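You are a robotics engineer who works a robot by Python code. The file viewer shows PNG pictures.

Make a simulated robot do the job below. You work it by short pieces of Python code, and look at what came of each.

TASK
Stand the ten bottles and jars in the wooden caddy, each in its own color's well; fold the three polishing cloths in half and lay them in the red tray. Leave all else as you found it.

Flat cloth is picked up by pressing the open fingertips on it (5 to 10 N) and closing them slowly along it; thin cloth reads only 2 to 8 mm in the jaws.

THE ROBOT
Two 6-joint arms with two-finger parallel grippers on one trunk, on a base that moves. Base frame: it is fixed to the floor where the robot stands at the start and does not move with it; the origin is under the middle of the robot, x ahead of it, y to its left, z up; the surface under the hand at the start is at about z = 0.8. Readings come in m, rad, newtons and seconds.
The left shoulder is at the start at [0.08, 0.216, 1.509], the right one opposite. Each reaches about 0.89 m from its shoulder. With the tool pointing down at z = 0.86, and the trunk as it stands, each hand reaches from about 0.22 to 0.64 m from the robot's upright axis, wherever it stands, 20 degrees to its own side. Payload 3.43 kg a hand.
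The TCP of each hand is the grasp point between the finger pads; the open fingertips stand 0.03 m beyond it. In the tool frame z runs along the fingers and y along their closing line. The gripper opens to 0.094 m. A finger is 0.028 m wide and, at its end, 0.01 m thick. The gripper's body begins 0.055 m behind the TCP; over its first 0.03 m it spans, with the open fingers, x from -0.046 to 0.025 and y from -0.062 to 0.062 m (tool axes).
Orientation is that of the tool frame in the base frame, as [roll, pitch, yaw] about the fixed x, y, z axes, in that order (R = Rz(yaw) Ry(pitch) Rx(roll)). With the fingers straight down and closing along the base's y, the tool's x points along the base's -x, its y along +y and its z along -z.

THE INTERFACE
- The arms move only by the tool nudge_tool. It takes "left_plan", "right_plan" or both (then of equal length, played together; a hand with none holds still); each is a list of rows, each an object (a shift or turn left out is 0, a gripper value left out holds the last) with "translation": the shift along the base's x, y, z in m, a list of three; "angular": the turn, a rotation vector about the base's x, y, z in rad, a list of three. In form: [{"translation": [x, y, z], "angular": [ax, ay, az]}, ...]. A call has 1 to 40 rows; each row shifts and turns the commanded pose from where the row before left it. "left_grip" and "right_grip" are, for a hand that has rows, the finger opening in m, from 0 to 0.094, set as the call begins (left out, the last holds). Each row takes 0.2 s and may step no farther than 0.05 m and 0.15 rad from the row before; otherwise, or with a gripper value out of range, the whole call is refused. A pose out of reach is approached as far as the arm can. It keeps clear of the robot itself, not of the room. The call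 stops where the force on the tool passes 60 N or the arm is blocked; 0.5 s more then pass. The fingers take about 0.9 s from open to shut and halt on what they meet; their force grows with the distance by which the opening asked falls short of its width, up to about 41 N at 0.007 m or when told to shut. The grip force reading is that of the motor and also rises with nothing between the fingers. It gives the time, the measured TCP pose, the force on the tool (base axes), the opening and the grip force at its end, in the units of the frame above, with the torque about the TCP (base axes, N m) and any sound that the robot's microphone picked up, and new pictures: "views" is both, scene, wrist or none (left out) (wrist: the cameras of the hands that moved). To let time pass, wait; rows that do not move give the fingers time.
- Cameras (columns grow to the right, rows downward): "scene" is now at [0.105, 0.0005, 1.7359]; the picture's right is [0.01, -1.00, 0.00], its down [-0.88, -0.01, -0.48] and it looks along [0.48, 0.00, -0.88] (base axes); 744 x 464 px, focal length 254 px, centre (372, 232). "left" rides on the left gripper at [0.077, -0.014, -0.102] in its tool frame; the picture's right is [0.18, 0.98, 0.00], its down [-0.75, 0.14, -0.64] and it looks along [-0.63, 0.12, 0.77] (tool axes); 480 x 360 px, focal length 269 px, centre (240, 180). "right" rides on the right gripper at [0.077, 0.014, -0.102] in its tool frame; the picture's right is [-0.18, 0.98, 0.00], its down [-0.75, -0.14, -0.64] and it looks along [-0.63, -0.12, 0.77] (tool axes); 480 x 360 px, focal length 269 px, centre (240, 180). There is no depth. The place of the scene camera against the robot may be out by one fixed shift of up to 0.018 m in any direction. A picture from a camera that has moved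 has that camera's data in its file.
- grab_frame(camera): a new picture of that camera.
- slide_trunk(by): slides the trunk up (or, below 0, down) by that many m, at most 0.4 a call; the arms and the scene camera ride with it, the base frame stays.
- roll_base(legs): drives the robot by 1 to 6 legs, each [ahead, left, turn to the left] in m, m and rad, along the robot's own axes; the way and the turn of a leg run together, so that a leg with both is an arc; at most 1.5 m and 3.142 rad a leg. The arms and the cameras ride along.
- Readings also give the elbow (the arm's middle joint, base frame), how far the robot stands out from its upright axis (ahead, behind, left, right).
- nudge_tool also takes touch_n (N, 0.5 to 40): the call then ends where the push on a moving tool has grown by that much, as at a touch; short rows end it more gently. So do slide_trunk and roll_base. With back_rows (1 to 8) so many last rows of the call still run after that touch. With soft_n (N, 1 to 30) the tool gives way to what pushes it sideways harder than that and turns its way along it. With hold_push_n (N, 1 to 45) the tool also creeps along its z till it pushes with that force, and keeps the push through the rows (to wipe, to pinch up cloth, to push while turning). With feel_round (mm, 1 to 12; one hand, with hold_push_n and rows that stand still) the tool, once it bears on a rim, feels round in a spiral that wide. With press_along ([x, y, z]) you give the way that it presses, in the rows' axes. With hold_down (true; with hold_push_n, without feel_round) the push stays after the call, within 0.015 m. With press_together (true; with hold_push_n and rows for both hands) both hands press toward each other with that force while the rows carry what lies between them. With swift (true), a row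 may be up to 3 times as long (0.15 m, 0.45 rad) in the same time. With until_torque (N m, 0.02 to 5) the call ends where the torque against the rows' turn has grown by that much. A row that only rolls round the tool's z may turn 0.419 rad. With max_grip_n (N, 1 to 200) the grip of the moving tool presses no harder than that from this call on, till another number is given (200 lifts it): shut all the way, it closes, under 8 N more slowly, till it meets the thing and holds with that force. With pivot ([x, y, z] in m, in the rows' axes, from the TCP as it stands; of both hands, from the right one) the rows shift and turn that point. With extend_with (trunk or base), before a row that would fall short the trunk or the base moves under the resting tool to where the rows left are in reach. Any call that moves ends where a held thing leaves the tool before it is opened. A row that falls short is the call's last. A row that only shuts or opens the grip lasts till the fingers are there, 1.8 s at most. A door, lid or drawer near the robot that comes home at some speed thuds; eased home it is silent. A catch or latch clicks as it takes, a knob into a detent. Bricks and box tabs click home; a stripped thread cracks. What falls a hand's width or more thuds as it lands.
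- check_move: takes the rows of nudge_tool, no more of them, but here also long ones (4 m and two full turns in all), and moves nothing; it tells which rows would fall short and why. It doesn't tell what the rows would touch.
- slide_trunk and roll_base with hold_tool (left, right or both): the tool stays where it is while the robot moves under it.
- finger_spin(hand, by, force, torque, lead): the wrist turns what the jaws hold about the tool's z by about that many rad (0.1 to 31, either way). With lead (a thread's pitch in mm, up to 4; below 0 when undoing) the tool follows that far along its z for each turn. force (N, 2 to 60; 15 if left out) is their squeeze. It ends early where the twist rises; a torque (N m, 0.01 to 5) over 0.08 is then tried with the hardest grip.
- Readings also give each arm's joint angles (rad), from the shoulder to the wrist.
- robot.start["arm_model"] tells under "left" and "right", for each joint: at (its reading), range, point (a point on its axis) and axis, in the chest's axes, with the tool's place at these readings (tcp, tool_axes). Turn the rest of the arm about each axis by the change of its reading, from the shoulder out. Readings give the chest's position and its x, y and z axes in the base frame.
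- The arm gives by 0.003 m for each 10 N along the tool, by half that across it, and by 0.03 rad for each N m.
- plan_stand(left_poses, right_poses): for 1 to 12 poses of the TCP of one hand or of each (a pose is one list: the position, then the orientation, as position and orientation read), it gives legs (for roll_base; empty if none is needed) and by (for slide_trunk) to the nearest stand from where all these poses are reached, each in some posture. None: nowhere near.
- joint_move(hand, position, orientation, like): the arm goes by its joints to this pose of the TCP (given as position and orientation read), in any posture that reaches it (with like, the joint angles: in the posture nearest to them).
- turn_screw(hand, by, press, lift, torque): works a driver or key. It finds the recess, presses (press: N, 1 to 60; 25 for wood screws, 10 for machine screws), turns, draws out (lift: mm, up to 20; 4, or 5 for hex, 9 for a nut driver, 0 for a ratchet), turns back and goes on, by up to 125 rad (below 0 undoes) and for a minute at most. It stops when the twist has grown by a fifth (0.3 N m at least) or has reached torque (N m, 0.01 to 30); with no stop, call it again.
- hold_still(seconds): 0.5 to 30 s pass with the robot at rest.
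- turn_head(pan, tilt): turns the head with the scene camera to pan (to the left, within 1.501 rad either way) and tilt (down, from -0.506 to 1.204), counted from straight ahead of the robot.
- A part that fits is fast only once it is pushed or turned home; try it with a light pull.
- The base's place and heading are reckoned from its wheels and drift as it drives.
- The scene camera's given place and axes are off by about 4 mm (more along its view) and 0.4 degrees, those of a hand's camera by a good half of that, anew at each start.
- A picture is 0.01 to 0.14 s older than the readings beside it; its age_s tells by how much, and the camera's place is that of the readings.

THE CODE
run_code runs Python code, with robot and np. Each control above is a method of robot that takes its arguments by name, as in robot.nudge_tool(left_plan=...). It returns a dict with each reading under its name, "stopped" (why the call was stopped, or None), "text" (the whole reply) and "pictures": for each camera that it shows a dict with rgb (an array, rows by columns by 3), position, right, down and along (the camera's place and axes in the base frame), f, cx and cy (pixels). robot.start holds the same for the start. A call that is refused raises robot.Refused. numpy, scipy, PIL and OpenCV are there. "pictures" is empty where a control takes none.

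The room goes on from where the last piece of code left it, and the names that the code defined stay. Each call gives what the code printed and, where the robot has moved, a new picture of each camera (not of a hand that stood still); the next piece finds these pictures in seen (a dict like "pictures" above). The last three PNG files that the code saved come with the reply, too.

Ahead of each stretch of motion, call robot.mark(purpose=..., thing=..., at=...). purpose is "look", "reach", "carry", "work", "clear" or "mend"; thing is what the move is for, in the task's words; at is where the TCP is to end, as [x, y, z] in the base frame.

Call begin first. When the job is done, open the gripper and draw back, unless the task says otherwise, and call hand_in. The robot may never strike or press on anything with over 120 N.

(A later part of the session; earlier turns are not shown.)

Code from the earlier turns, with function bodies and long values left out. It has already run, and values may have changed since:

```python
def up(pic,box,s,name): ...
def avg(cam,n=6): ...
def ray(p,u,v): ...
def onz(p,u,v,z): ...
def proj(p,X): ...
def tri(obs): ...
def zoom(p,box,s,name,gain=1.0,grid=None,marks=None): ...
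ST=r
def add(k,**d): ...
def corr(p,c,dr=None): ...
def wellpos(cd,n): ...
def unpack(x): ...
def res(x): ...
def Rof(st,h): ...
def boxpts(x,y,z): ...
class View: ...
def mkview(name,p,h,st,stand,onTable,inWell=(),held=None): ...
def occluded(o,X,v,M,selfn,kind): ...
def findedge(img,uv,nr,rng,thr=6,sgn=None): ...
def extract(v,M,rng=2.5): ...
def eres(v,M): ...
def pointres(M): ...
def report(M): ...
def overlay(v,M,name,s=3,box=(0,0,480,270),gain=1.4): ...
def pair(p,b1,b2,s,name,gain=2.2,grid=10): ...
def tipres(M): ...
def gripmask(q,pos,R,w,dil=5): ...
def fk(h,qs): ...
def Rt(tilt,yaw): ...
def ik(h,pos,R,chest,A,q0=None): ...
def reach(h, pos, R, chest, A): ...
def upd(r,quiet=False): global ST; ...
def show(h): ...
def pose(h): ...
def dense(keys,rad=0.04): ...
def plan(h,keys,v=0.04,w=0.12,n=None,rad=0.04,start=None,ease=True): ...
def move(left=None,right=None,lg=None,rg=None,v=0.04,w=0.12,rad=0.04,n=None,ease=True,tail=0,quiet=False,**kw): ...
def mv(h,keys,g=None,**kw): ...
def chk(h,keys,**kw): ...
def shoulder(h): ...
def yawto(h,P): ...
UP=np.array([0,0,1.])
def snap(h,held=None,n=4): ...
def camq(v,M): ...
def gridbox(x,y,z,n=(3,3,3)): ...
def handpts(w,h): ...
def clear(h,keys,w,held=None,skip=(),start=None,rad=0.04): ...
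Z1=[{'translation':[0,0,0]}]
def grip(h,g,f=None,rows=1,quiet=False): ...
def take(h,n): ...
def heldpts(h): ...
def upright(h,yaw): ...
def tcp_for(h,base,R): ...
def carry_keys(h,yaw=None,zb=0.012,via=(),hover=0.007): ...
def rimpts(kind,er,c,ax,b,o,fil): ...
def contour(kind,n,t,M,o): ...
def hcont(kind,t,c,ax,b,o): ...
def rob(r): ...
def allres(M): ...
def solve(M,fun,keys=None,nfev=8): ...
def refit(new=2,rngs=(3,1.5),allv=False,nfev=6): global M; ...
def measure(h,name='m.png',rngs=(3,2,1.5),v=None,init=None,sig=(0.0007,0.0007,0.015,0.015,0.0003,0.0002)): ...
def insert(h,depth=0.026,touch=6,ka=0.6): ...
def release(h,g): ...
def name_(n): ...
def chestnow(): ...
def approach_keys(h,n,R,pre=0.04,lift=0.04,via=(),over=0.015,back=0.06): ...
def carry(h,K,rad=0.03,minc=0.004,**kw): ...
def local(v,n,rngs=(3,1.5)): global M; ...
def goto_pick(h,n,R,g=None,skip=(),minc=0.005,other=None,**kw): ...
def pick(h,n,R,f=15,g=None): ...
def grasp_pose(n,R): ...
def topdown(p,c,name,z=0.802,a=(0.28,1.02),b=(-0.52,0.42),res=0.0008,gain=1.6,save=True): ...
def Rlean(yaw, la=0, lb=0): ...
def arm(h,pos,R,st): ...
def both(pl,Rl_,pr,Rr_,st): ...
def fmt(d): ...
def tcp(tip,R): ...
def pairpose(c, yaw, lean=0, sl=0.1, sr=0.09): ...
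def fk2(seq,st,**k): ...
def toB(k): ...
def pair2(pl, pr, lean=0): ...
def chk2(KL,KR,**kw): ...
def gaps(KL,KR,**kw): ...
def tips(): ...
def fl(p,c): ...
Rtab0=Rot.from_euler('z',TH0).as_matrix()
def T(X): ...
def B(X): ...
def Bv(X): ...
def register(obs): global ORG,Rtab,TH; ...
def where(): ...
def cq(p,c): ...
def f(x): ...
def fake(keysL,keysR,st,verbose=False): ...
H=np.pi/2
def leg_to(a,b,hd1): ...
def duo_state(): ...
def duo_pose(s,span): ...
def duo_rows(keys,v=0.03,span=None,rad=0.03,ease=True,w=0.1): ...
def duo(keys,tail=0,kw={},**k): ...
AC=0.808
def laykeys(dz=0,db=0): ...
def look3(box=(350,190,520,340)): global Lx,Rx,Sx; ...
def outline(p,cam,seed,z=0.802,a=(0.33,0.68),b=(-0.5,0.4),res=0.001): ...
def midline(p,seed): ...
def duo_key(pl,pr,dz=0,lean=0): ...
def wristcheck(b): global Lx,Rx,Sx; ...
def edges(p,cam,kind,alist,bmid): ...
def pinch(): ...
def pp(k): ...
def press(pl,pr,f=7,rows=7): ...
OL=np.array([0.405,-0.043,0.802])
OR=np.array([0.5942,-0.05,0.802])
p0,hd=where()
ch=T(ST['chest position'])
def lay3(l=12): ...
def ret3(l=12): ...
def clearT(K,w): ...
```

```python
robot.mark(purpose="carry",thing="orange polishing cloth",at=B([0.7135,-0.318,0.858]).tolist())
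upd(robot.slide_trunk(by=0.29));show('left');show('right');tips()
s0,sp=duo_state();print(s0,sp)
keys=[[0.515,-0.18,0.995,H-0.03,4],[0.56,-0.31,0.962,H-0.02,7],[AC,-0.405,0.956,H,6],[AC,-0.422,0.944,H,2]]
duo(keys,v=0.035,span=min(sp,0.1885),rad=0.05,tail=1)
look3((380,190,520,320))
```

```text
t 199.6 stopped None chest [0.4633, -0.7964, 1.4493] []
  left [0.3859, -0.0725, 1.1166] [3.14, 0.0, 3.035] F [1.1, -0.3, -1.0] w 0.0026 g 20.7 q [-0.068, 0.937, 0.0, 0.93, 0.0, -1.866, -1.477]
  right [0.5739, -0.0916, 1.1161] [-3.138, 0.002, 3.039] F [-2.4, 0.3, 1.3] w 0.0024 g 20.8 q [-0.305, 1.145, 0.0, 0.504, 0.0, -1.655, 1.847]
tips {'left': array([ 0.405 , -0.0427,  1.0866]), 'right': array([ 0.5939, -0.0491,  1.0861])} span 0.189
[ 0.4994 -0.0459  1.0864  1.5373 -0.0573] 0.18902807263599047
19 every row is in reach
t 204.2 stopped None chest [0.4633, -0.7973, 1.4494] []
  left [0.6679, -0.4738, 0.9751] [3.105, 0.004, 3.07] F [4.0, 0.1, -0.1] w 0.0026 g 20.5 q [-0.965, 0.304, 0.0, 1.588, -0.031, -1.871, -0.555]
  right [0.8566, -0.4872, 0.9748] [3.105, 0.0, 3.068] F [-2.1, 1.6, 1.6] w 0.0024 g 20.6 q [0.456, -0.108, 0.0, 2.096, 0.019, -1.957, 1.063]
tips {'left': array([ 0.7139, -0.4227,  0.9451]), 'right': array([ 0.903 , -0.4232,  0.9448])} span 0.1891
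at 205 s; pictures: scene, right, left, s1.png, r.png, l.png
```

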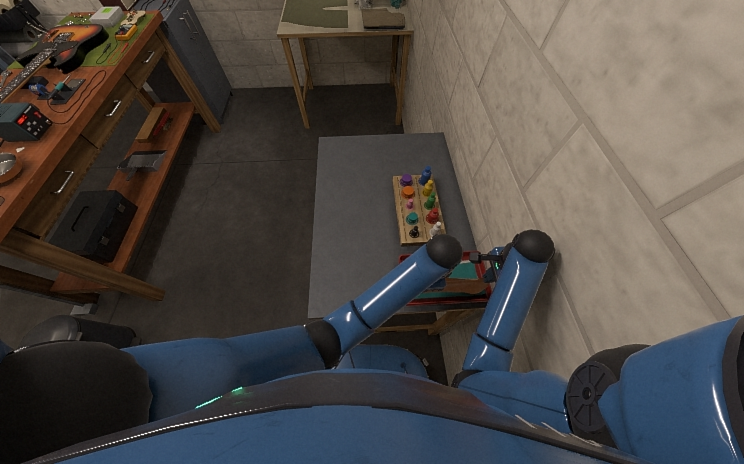

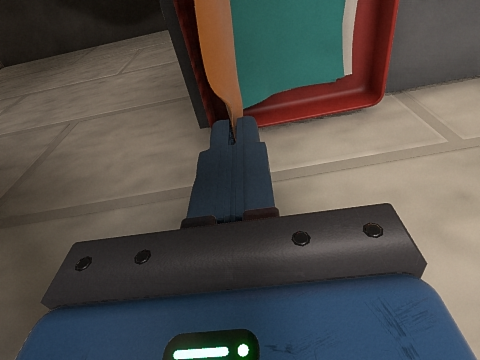

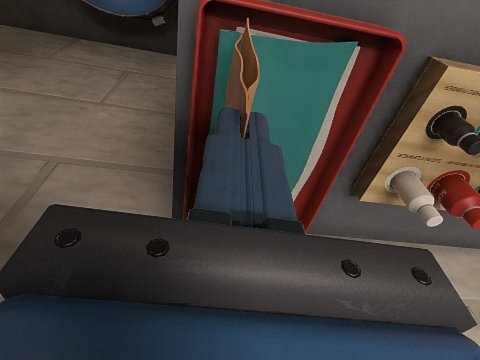

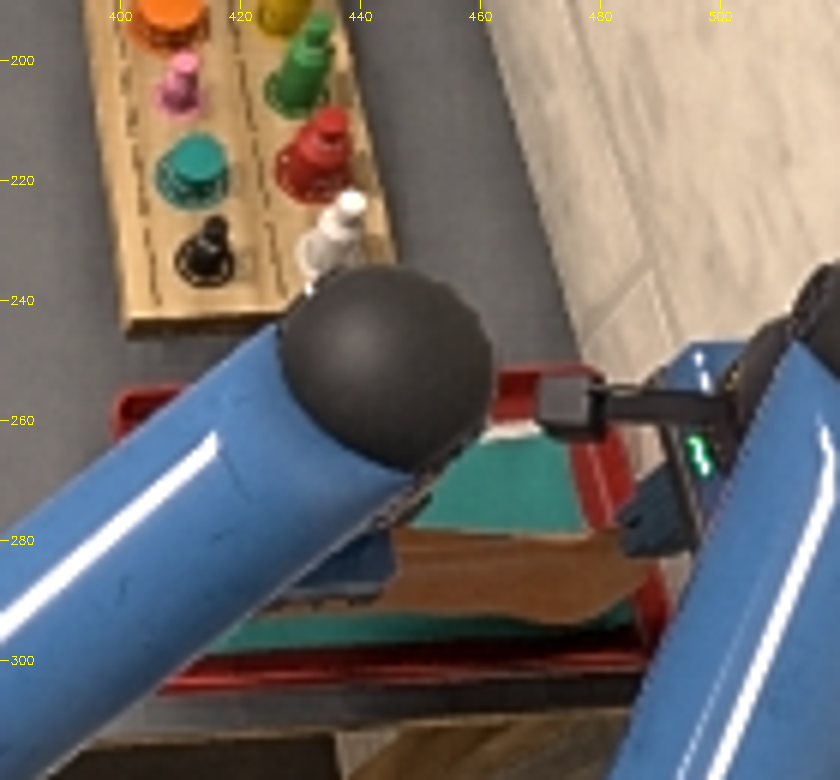

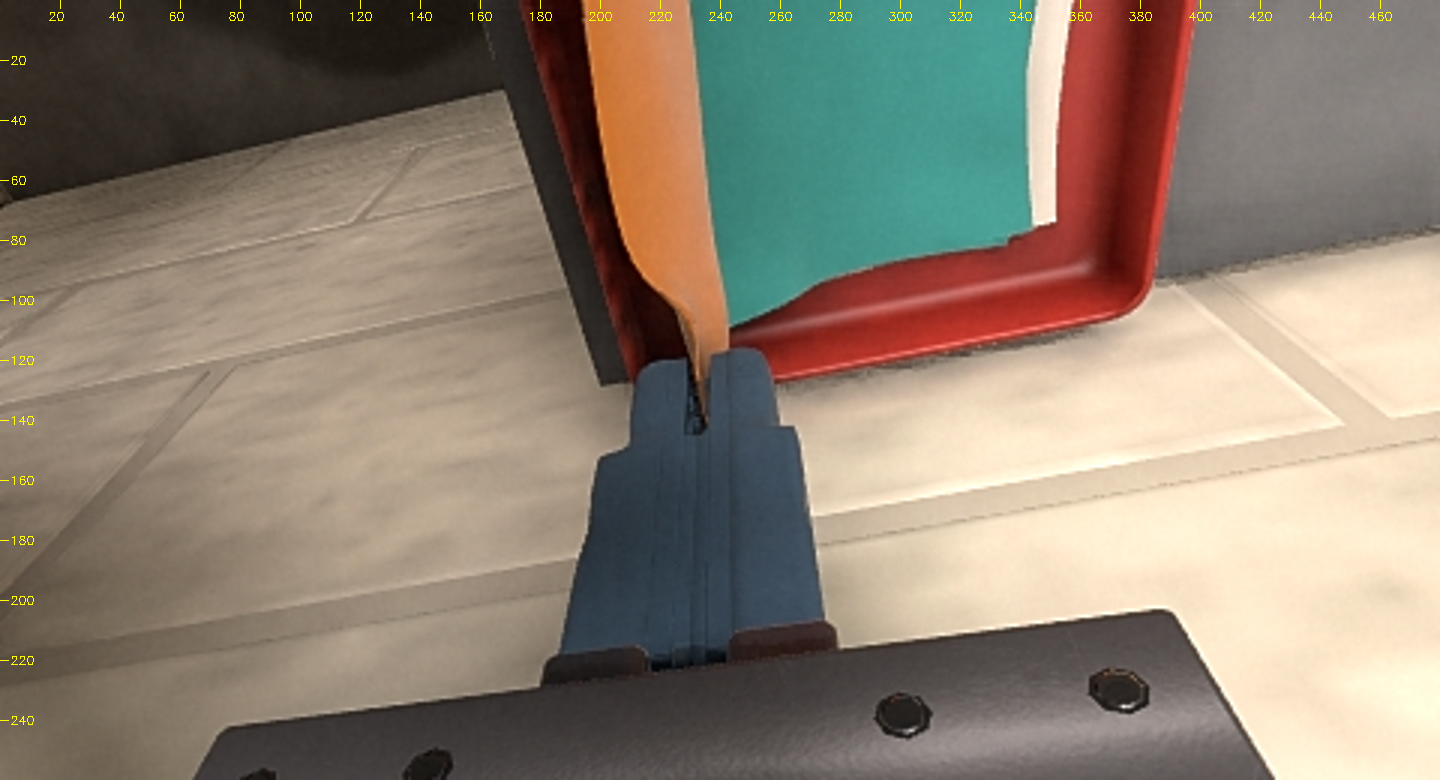

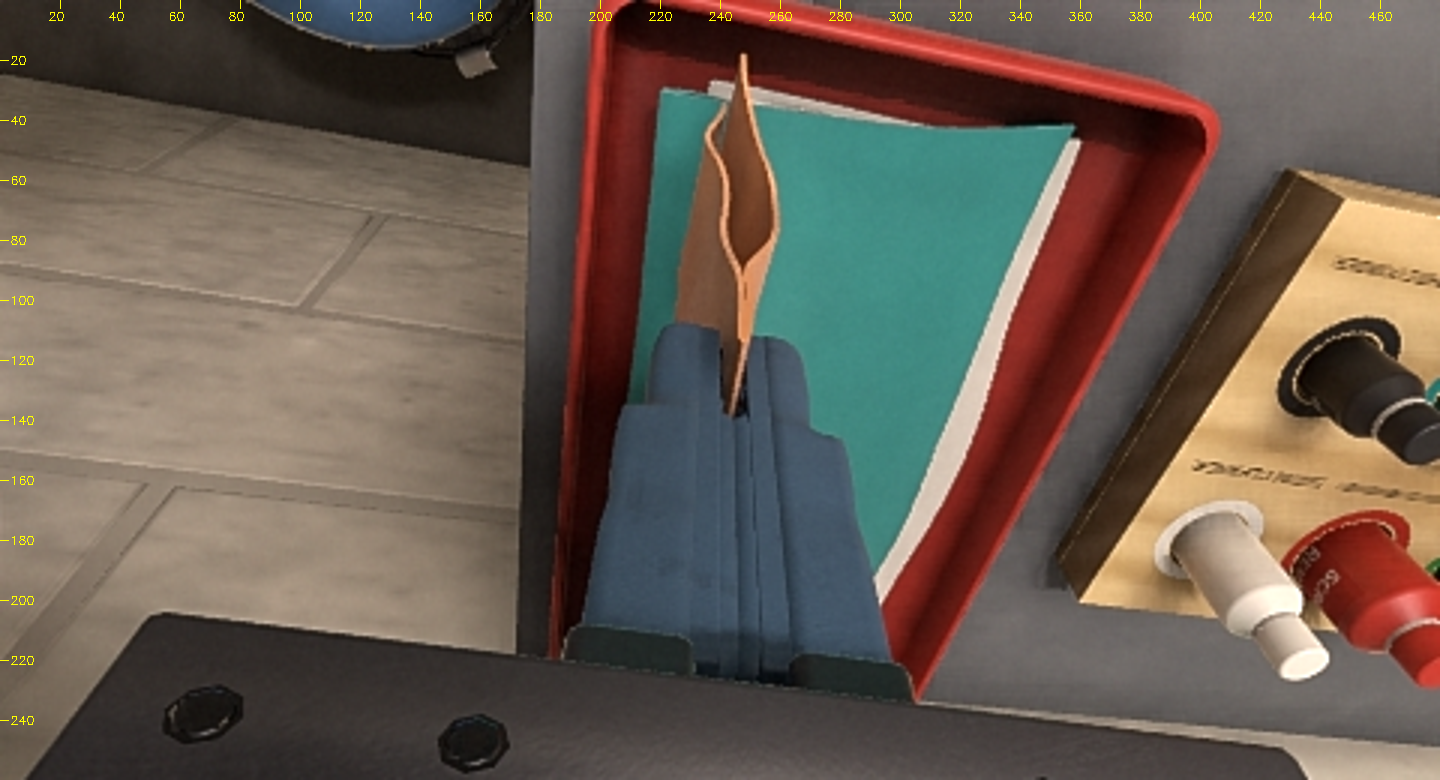

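```python
import inspect
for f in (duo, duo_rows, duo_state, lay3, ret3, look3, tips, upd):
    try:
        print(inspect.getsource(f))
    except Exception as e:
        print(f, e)
print(tips())
print(duo_state())
print(lay3(11)); print(ret3(11))
look3()
```

```text
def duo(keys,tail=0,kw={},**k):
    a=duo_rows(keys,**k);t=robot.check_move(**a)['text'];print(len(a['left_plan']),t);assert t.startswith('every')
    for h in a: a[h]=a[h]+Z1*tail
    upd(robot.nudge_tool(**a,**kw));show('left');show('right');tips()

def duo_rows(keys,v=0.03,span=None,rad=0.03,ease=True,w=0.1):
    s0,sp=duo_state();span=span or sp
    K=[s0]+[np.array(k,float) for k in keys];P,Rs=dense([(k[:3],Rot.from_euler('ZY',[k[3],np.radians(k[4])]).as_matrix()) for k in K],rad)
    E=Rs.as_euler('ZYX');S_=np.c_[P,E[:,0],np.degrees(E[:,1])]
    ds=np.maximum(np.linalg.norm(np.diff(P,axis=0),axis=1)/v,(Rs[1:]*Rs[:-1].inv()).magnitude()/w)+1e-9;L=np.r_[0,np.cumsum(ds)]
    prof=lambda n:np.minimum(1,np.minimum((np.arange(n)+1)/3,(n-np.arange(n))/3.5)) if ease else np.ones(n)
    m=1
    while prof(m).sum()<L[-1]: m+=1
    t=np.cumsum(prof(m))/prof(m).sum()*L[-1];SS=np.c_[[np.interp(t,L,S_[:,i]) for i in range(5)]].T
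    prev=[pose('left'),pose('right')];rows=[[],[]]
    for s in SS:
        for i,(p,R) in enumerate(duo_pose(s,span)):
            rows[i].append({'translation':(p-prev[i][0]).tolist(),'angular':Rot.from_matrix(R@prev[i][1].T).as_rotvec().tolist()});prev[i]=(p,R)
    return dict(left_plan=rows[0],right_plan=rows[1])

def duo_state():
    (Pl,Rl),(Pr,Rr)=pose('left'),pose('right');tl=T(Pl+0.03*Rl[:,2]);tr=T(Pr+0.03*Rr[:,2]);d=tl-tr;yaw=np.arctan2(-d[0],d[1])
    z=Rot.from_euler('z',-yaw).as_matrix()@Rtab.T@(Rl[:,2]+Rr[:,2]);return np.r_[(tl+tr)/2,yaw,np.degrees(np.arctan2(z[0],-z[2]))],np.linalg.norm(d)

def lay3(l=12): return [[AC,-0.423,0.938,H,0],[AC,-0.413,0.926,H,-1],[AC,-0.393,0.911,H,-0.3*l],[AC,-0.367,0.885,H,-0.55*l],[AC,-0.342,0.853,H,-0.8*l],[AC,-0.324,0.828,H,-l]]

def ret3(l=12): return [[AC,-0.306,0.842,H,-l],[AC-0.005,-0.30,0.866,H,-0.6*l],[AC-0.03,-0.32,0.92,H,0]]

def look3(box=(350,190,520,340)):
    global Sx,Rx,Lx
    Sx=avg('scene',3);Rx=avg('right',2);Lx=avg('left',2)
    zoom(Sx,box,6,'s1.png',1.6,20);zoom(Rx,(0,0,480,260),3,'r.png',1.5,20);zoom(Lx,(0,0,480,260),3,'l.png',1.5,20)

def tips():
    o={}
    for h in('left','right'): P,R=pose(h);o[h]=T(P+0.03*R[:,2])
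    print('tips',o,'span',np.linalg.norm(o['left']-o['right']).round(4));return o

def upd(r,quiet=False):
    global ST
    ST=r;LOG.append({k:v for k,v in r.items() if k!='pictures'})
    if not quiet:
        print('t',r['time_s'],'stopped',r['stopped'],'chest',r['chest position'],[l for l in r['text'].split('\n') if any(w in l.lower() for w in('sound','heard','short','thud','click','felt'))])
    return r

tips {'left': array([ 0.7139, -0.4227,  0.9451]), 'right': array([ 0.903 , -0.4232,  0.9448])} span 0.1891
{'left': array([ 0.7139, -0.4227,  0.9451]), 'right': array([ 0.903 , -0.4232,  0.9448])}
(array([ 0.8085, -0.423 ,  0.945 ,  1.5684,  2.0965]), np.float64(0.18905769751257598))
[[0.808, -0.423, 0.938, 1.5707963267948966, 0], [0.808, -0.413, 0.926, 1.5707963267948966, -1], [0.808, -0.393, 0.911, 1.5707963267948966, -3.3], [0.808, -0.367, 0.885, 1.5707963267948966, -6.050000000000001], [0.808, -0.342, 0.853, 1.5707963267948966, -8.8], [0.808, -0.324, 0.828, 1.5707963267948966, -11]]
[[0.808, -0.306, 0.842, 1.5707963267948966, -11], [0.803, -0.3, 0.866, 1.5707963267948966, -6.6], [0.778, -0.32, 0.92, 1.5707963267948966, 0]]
at 205 s; pictures: s1.png, r.png, l.png
```

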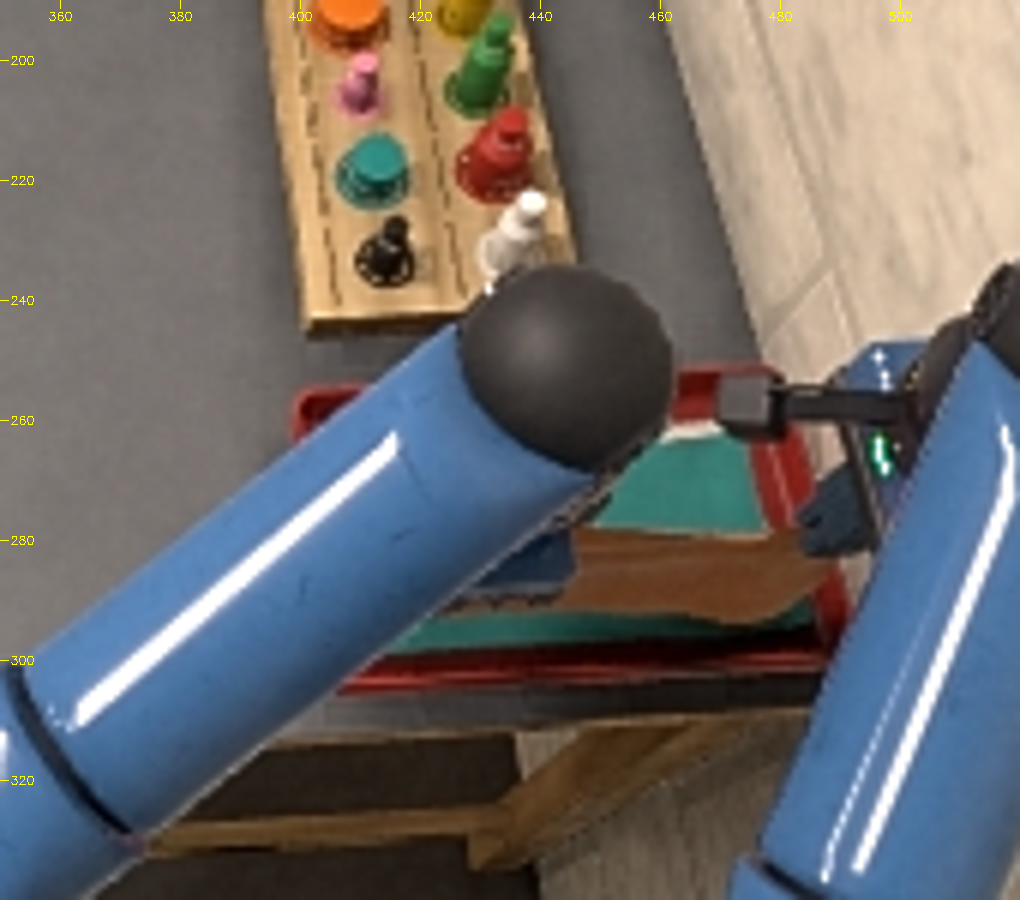

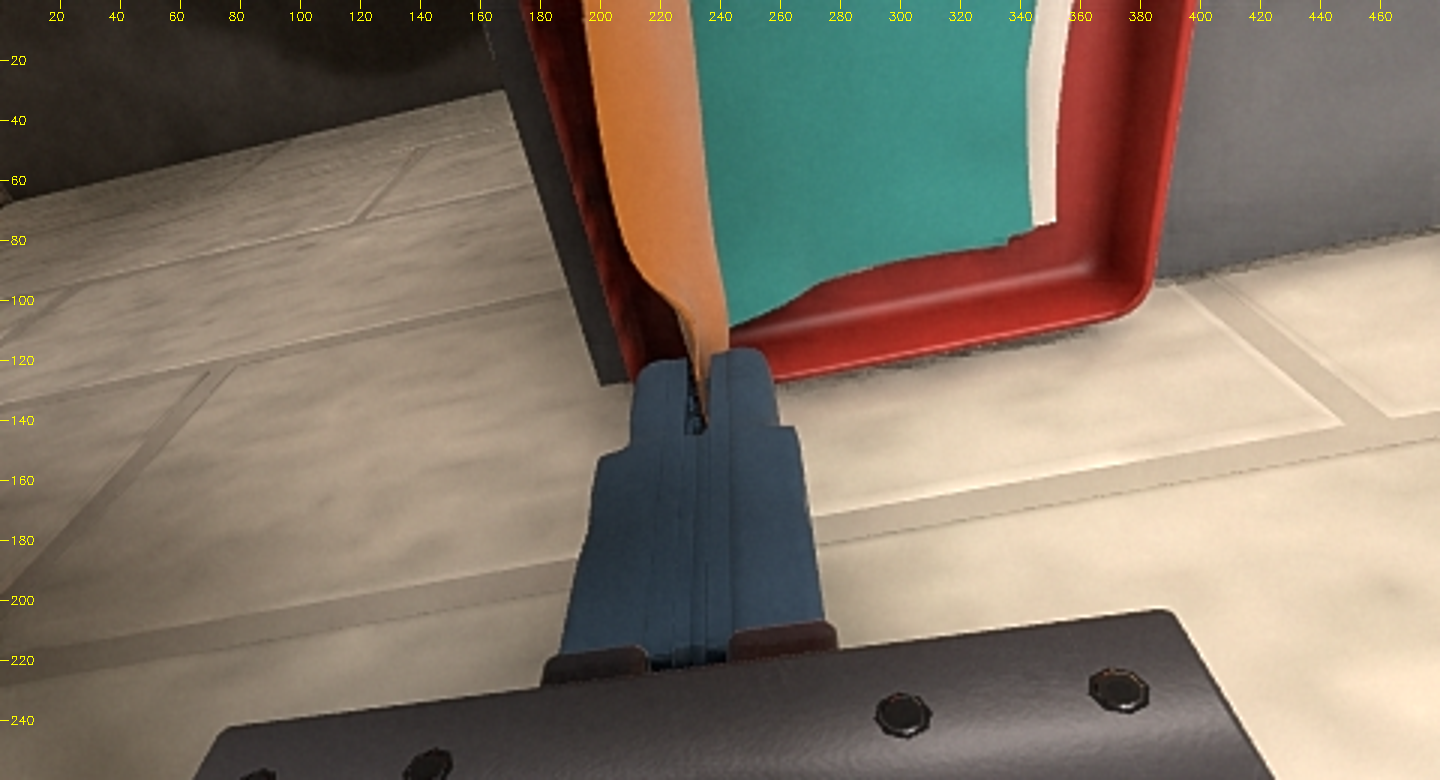

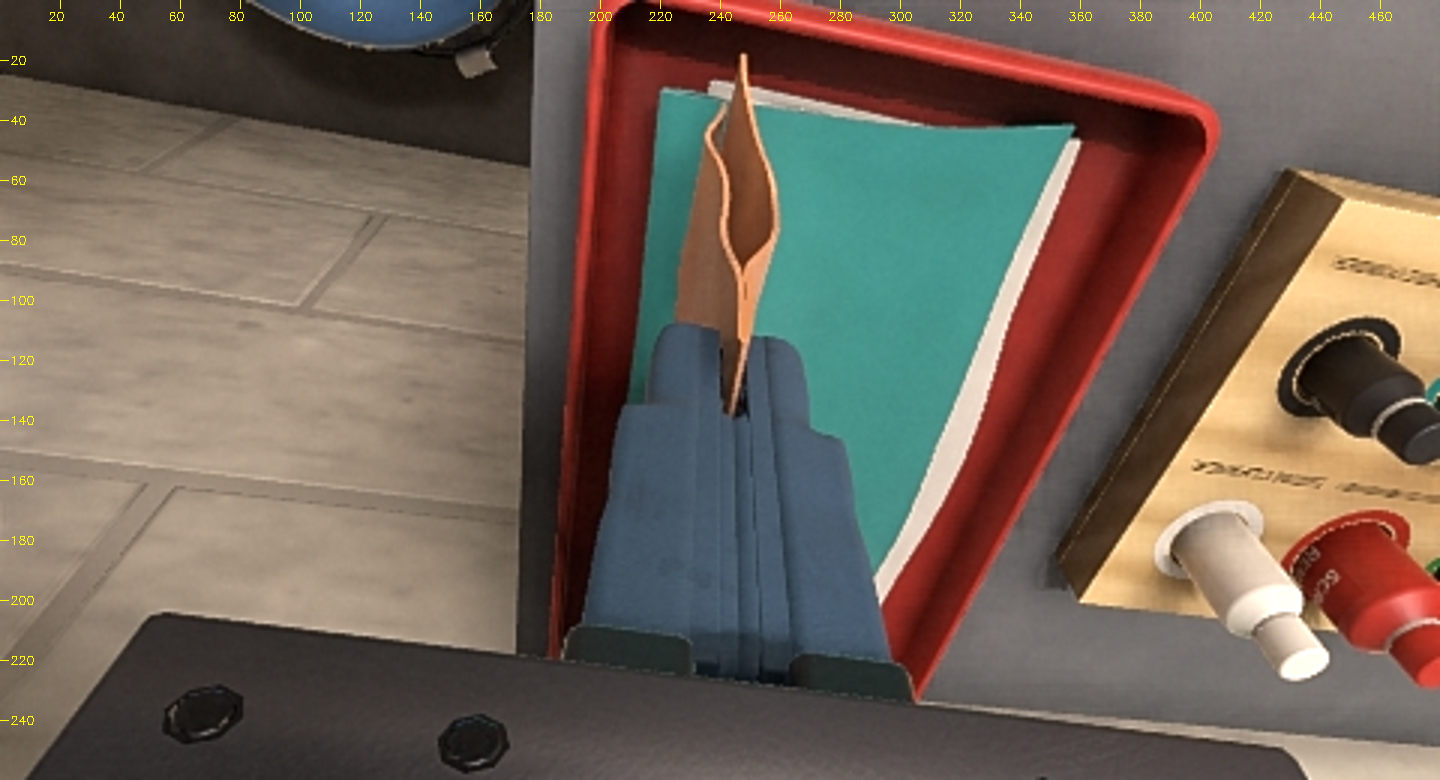

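```python
AC=0.810
robot.mark(purpose="carry",thing="orange polishing cloth",at=B(np.array([AC,-0.324,0.858])).tolist())
duo(lay3(11), v=0.015, span=0.1885, tail=1)
look3()
```

```text
13 every row is in reach
t 208.0 stopped None chest [0.4634, -0.7972, 1.4494] []
  left [0.6775, -0.368, 0.8575] [-2.944, -0.004, 3.075] F [2.6, -0.9, 1.7] w 0.0026 g 20.8 q [-0.728, 0.737, 0.0, 0.471, 0.141, -1.353, -0.817]
  right [0.8655, -0.3811, 0.858] [-2.951, -0.005, 3.072] F [-1.8, 0.5, 1.4] w 0.0024 g 21.1 q [0.29, 0.255, 0.0, 1.281, -0.061, -1.716, 1.215]
tips {'left': array([ 0.716 , -0.3235,  0.8281]), 'right': array([ 0.9044, -0.3235,  0.8285])} span 0.1884
at 208 s; pictures: scene, right, left, s1.png, r.png, l.png
```

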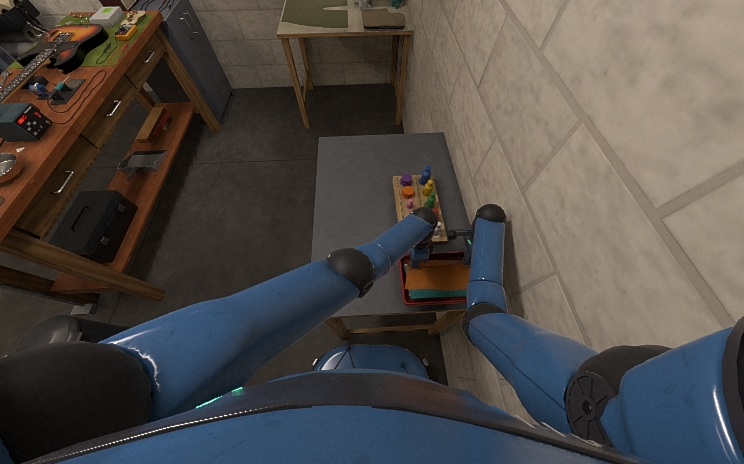

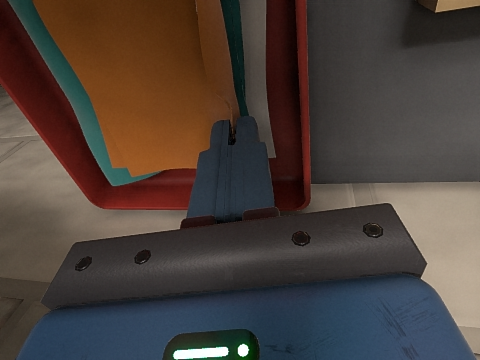

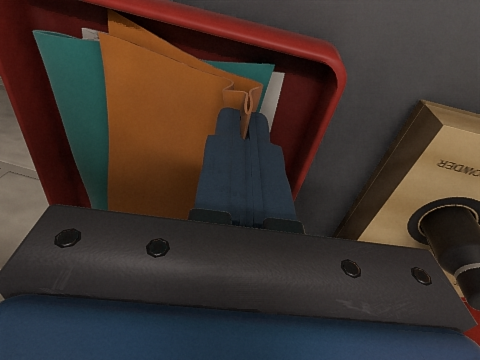

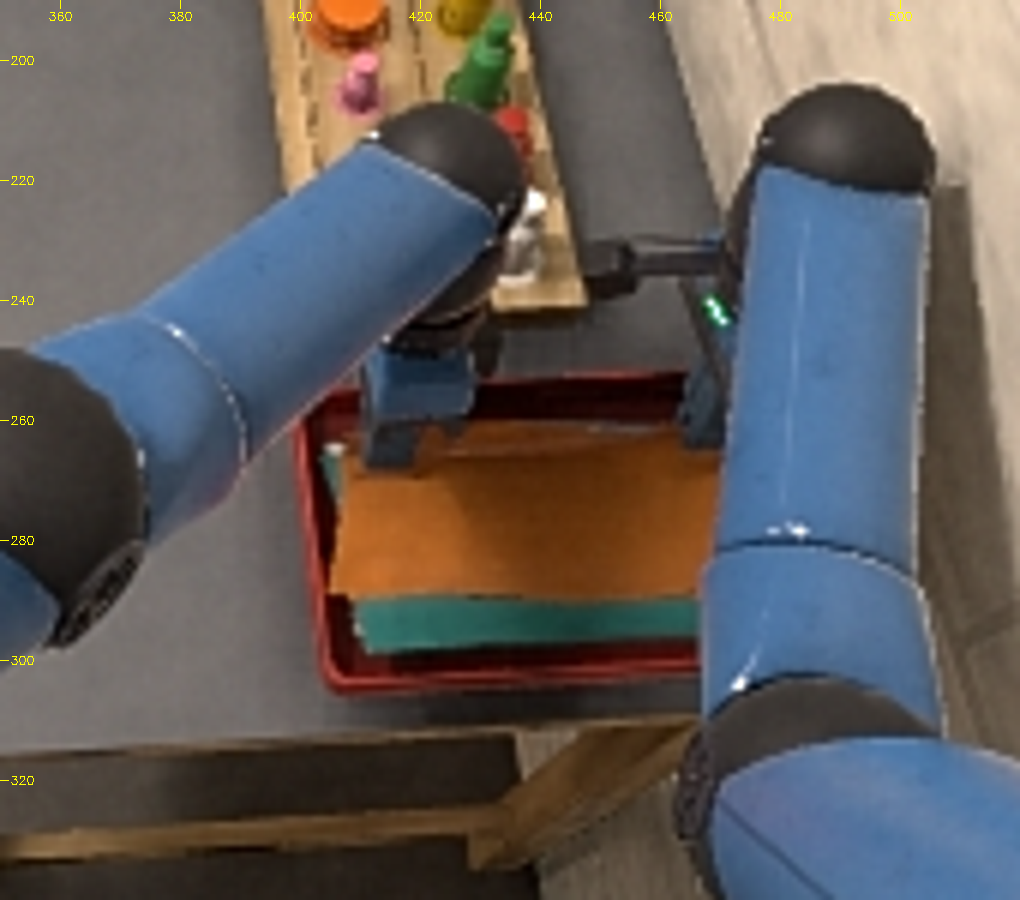

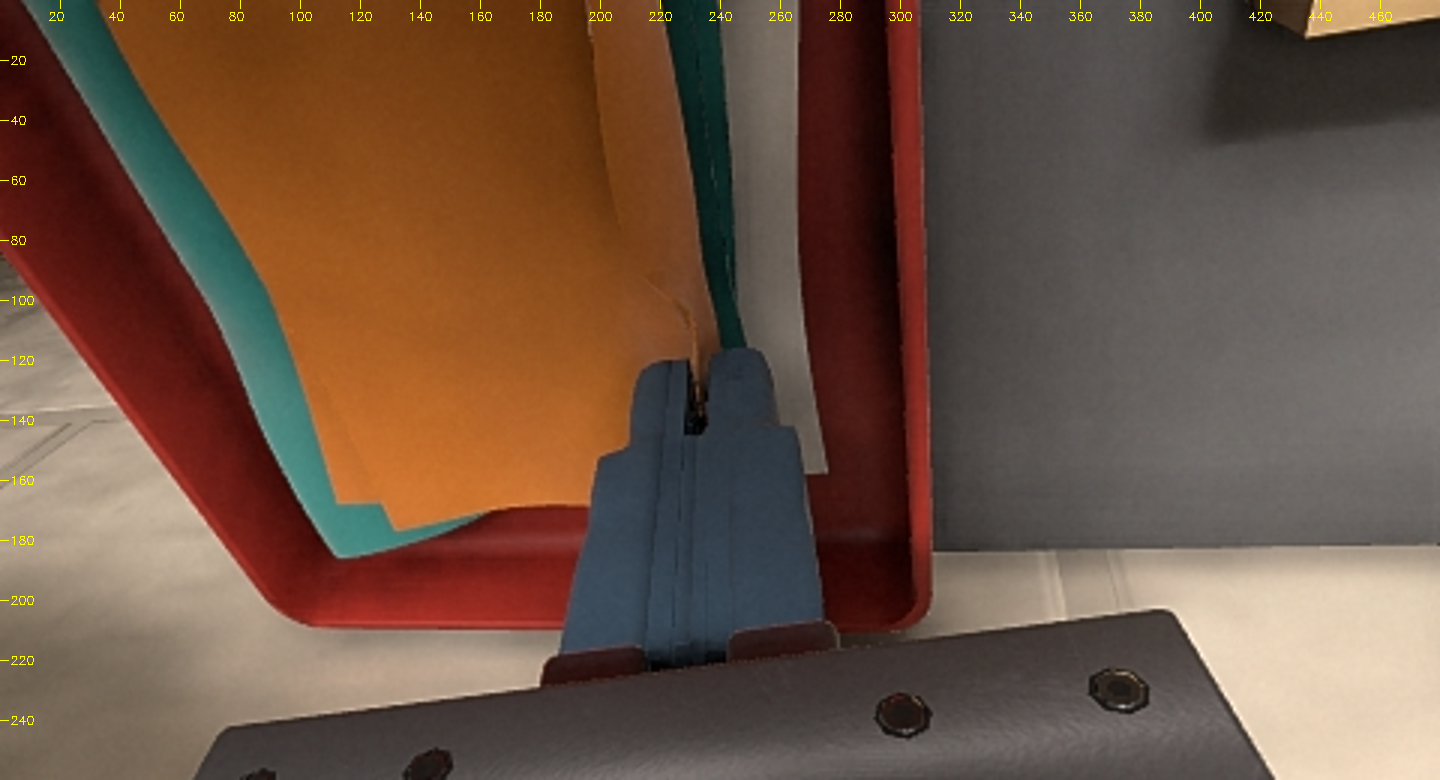

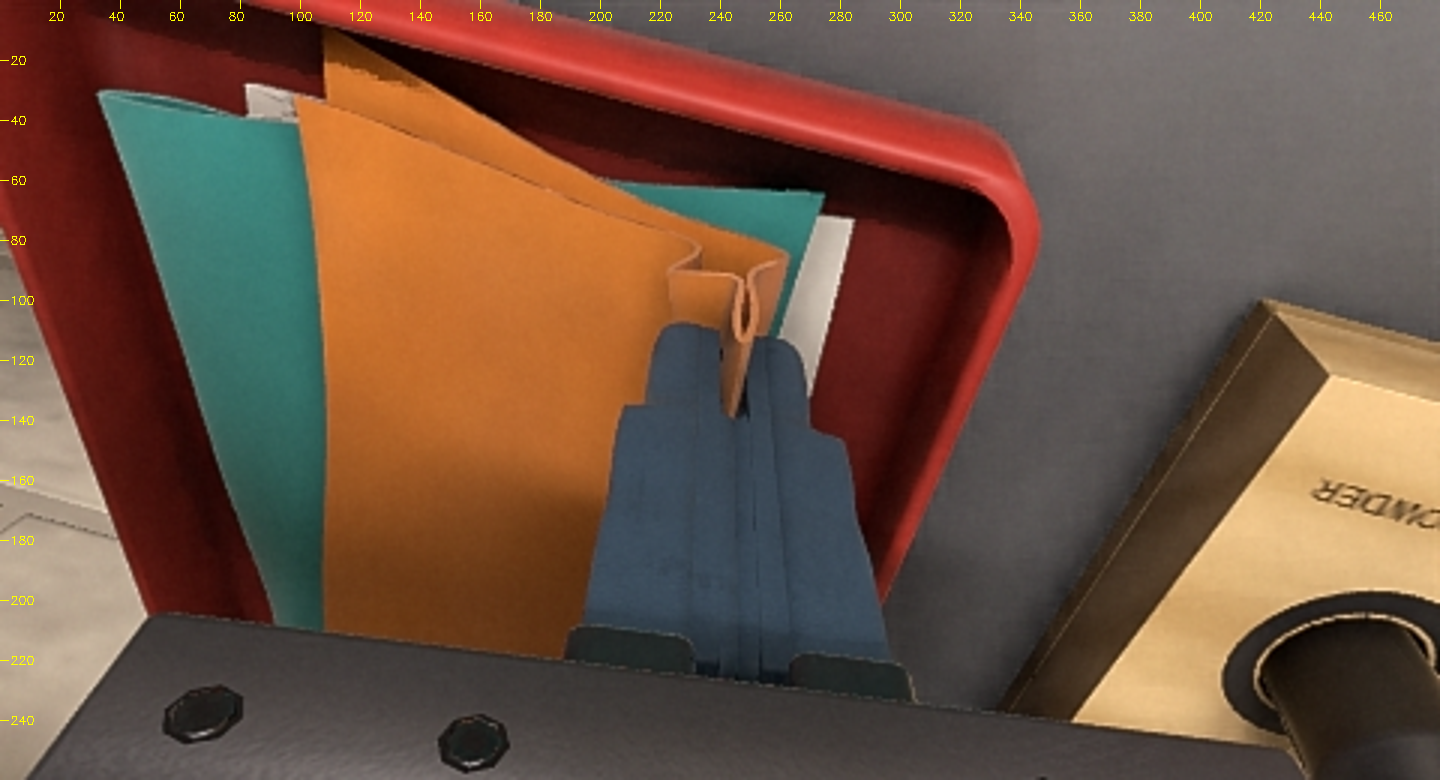

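```python
duo([[AC,-0.314,0.827,H,-11]], v=0.008, span=0.1885, tail=0)
look3()
```

```text
4 every row is in reach
t 209.1 stopped None chest [0.4636, -0.7969, 1.4494] []
  left [0.678, -0.3583, 0.8562] [-2.953, -0.004, 3.075] F [2.0, -0.2, 0.6] w 0.0026 g 20.9 q [-0.717, 0.813, 0.0, 0.316, 0.136, -1.267, -0.836]
  right [0.8653, -0.3718, 0.8562] [-2.951, 0.003, 3.081] F [-1.9, 0.2, 1.5] w 0.0024 g 20.8 q [0.278, 0.279, 0.0, 1.241, -0.068, -1.696, 1.222]
tips {'left': array([ 0.7159, -0.3135,  0.8267]), 'right': array([ 0.9039, -0.3142,  0.8267])} span 0.188
at 209 s; pictures: scene, right, left, s1.png, r.png, l.png
```

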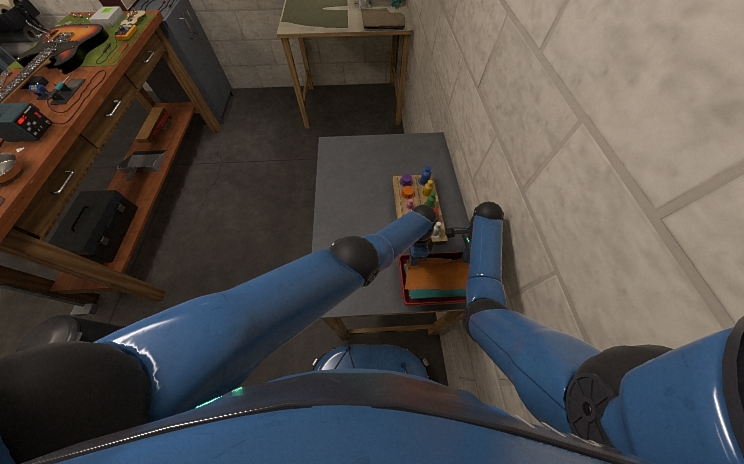

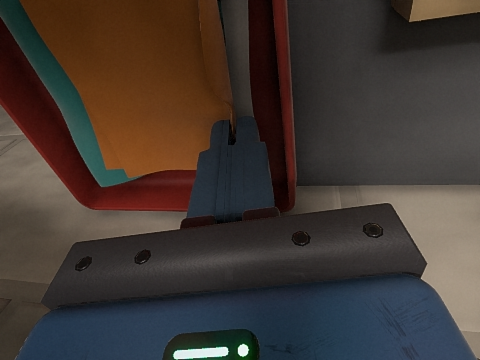

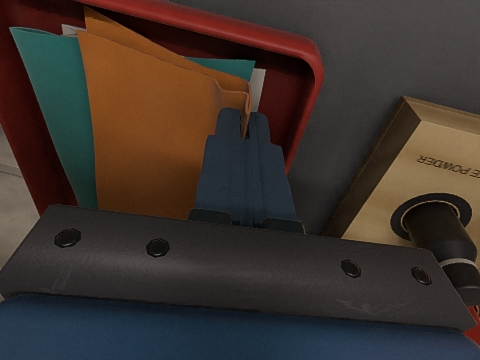

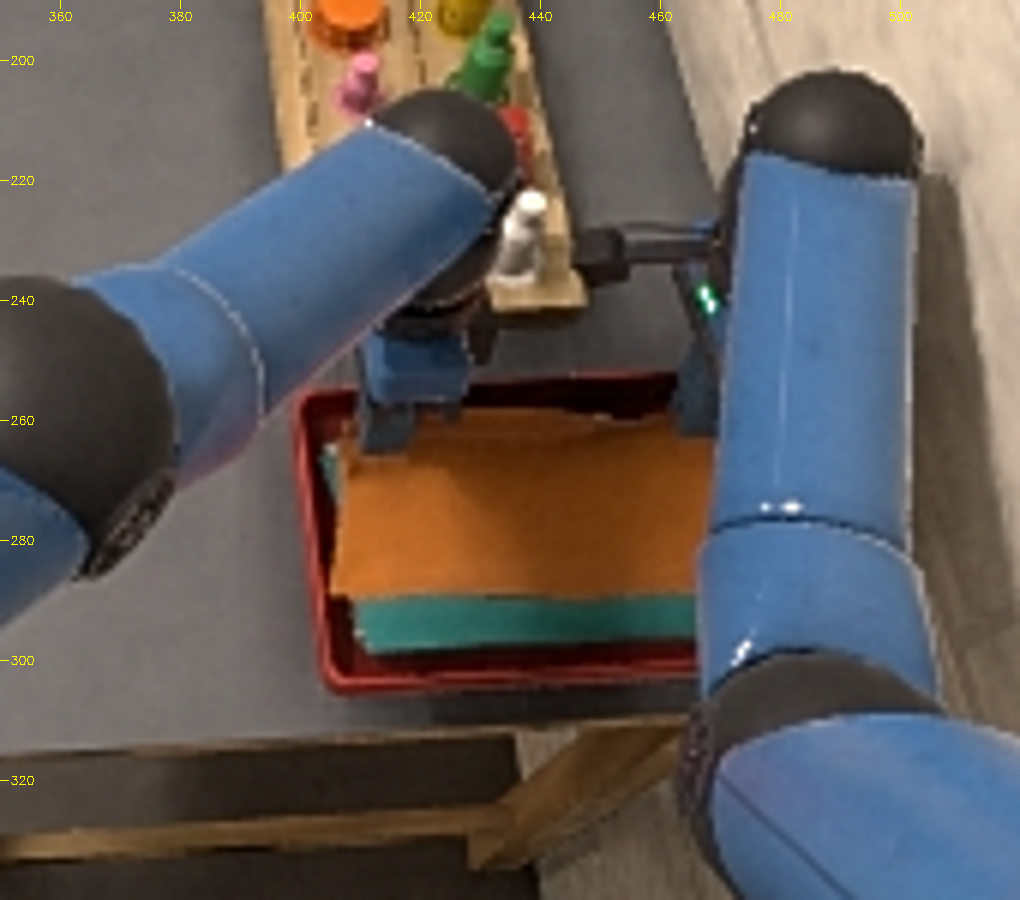

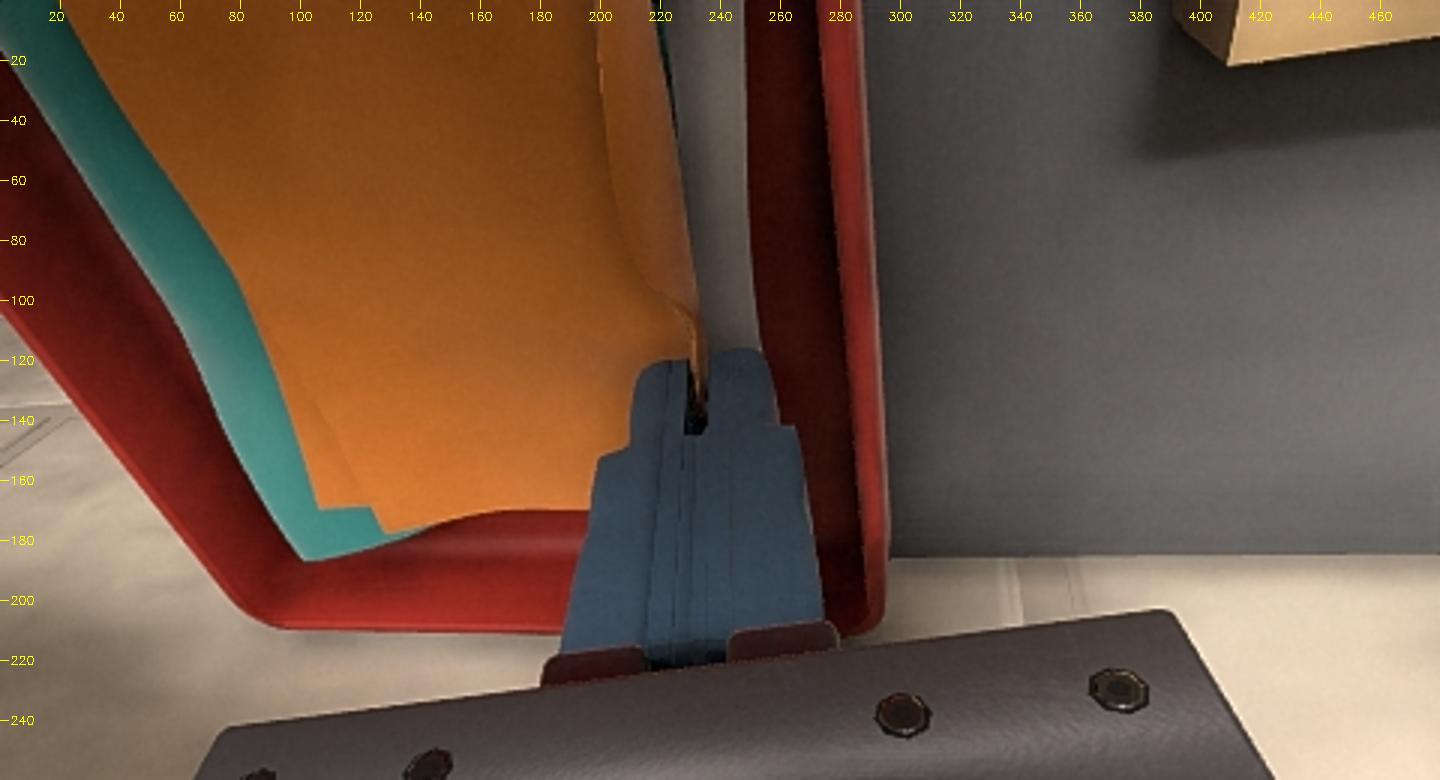

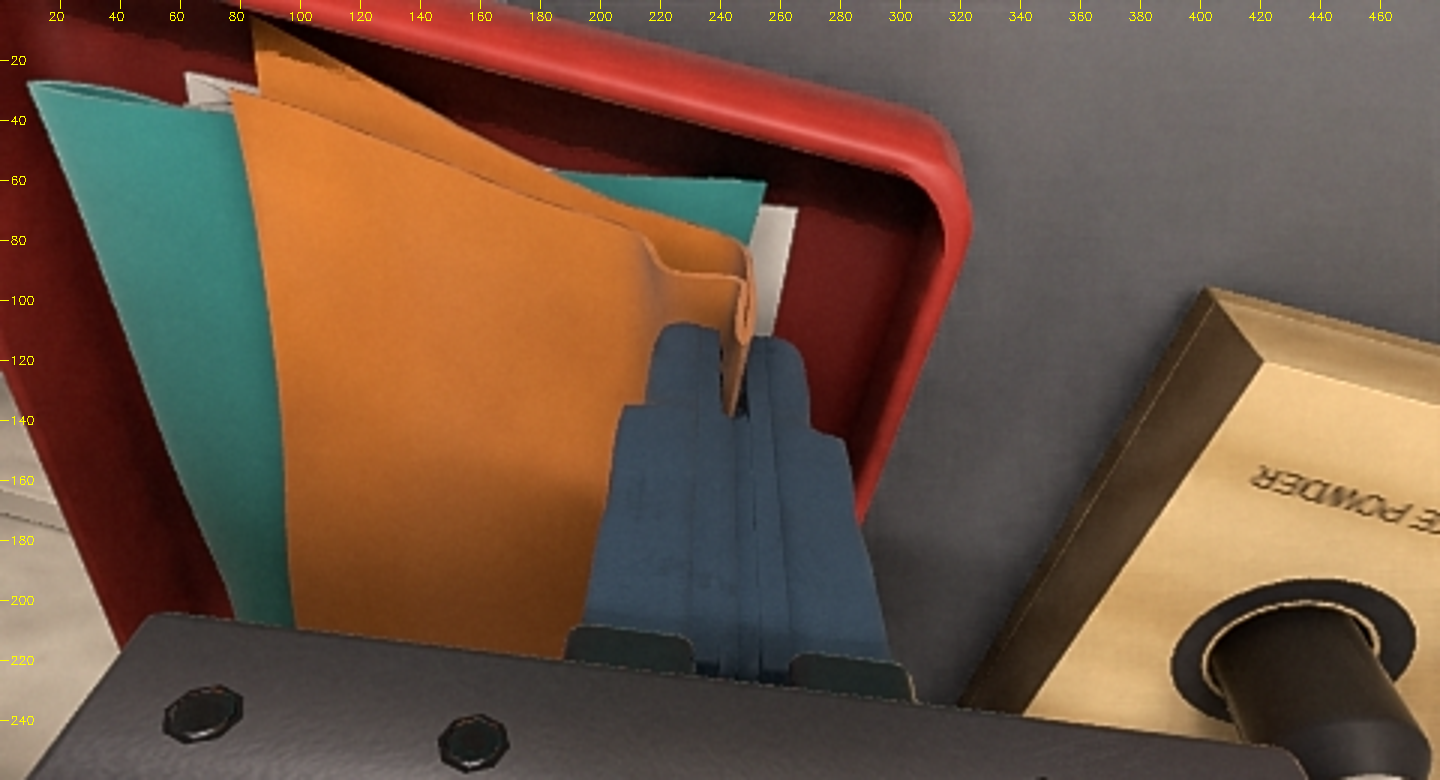

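```python
keys=[[AC,-0.306,0.838,H,-11],[AC-0.002,-0.294,0.849,H,-9],[AC-0.01,-0.296,0.877,H,-5],[AC-0.035,-0.325,0.925,H,0]]
a=duo_rows(keys,v=0.02,span=0.1885,rad=0.01);print(robot.check_move(**a)['text'])
robot.mark(purpose="clear",thing="orange polishing cloth",at=B(np.array([AC-0.035,-0.325,0.955])).tolist())
upd(robot.nudge_tool(left_plan=Z1,right_plan=Z1,left_grip=0.016,right_grip=0.016))
show('left');show('right')
if min(ST['left opening'] if 'left opening' in ST else 1, 1)>0.01:
    duo(keys,v=0.02,span=0.1885,rad=0.01)
look3()
```

```text
every row is in reach
t 210.2 stopped None chest [0.4635, -0.7971, 1.4494] []
  left [0.6772, -0.3587, 0.8567] [-2.953, -0.004, 3.075] F [1.4, -0.2, 1.1] w 0.0156 g 0.1 q [-0.717, 0.791, 0.0, 0.363, 0.136, -1.292, -0.834]
  right [0.8655, -0.3716, 0.8559] [-2.951, 0.003, 3.081] F [-1.2, 0.4, 1.4] w 0.0164 g 0.0 q [0.278, 0.279, 0.0, 1.237, -0.068, -1.695, 1.222]
9 every row is in reach
t 212.5 stopped None chest [0.4635, -0.7971, 1.4494] []
  left [0.6418, -0.3727, 0.9544] [-3.14, 0.002, 3.075] F [1.3, -0.3, -0.4] w 0.0156 g 0.0 q [-0.744, 0.407, 0.0, 1.37, 0.003, -1.775, -0.759]
  right [0.8299, -0.3858, 0.9554] [-3.136, 0.002, 3.072] F [-0.5, 0.3, 0.7] w 0.0164 g 0.1 q [0.241, 0.108, 0.0, 1.791, -0.003, -1.904, 1.265]
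tips {'left': array([ 0.6809, -0.3248,  0.9244]), 'right': array([ 0.8695, -0.3251,  0.9254])} span 0.1886
at 212 s; pictures: scene, right, left, s1.png, r.png, l.png
```

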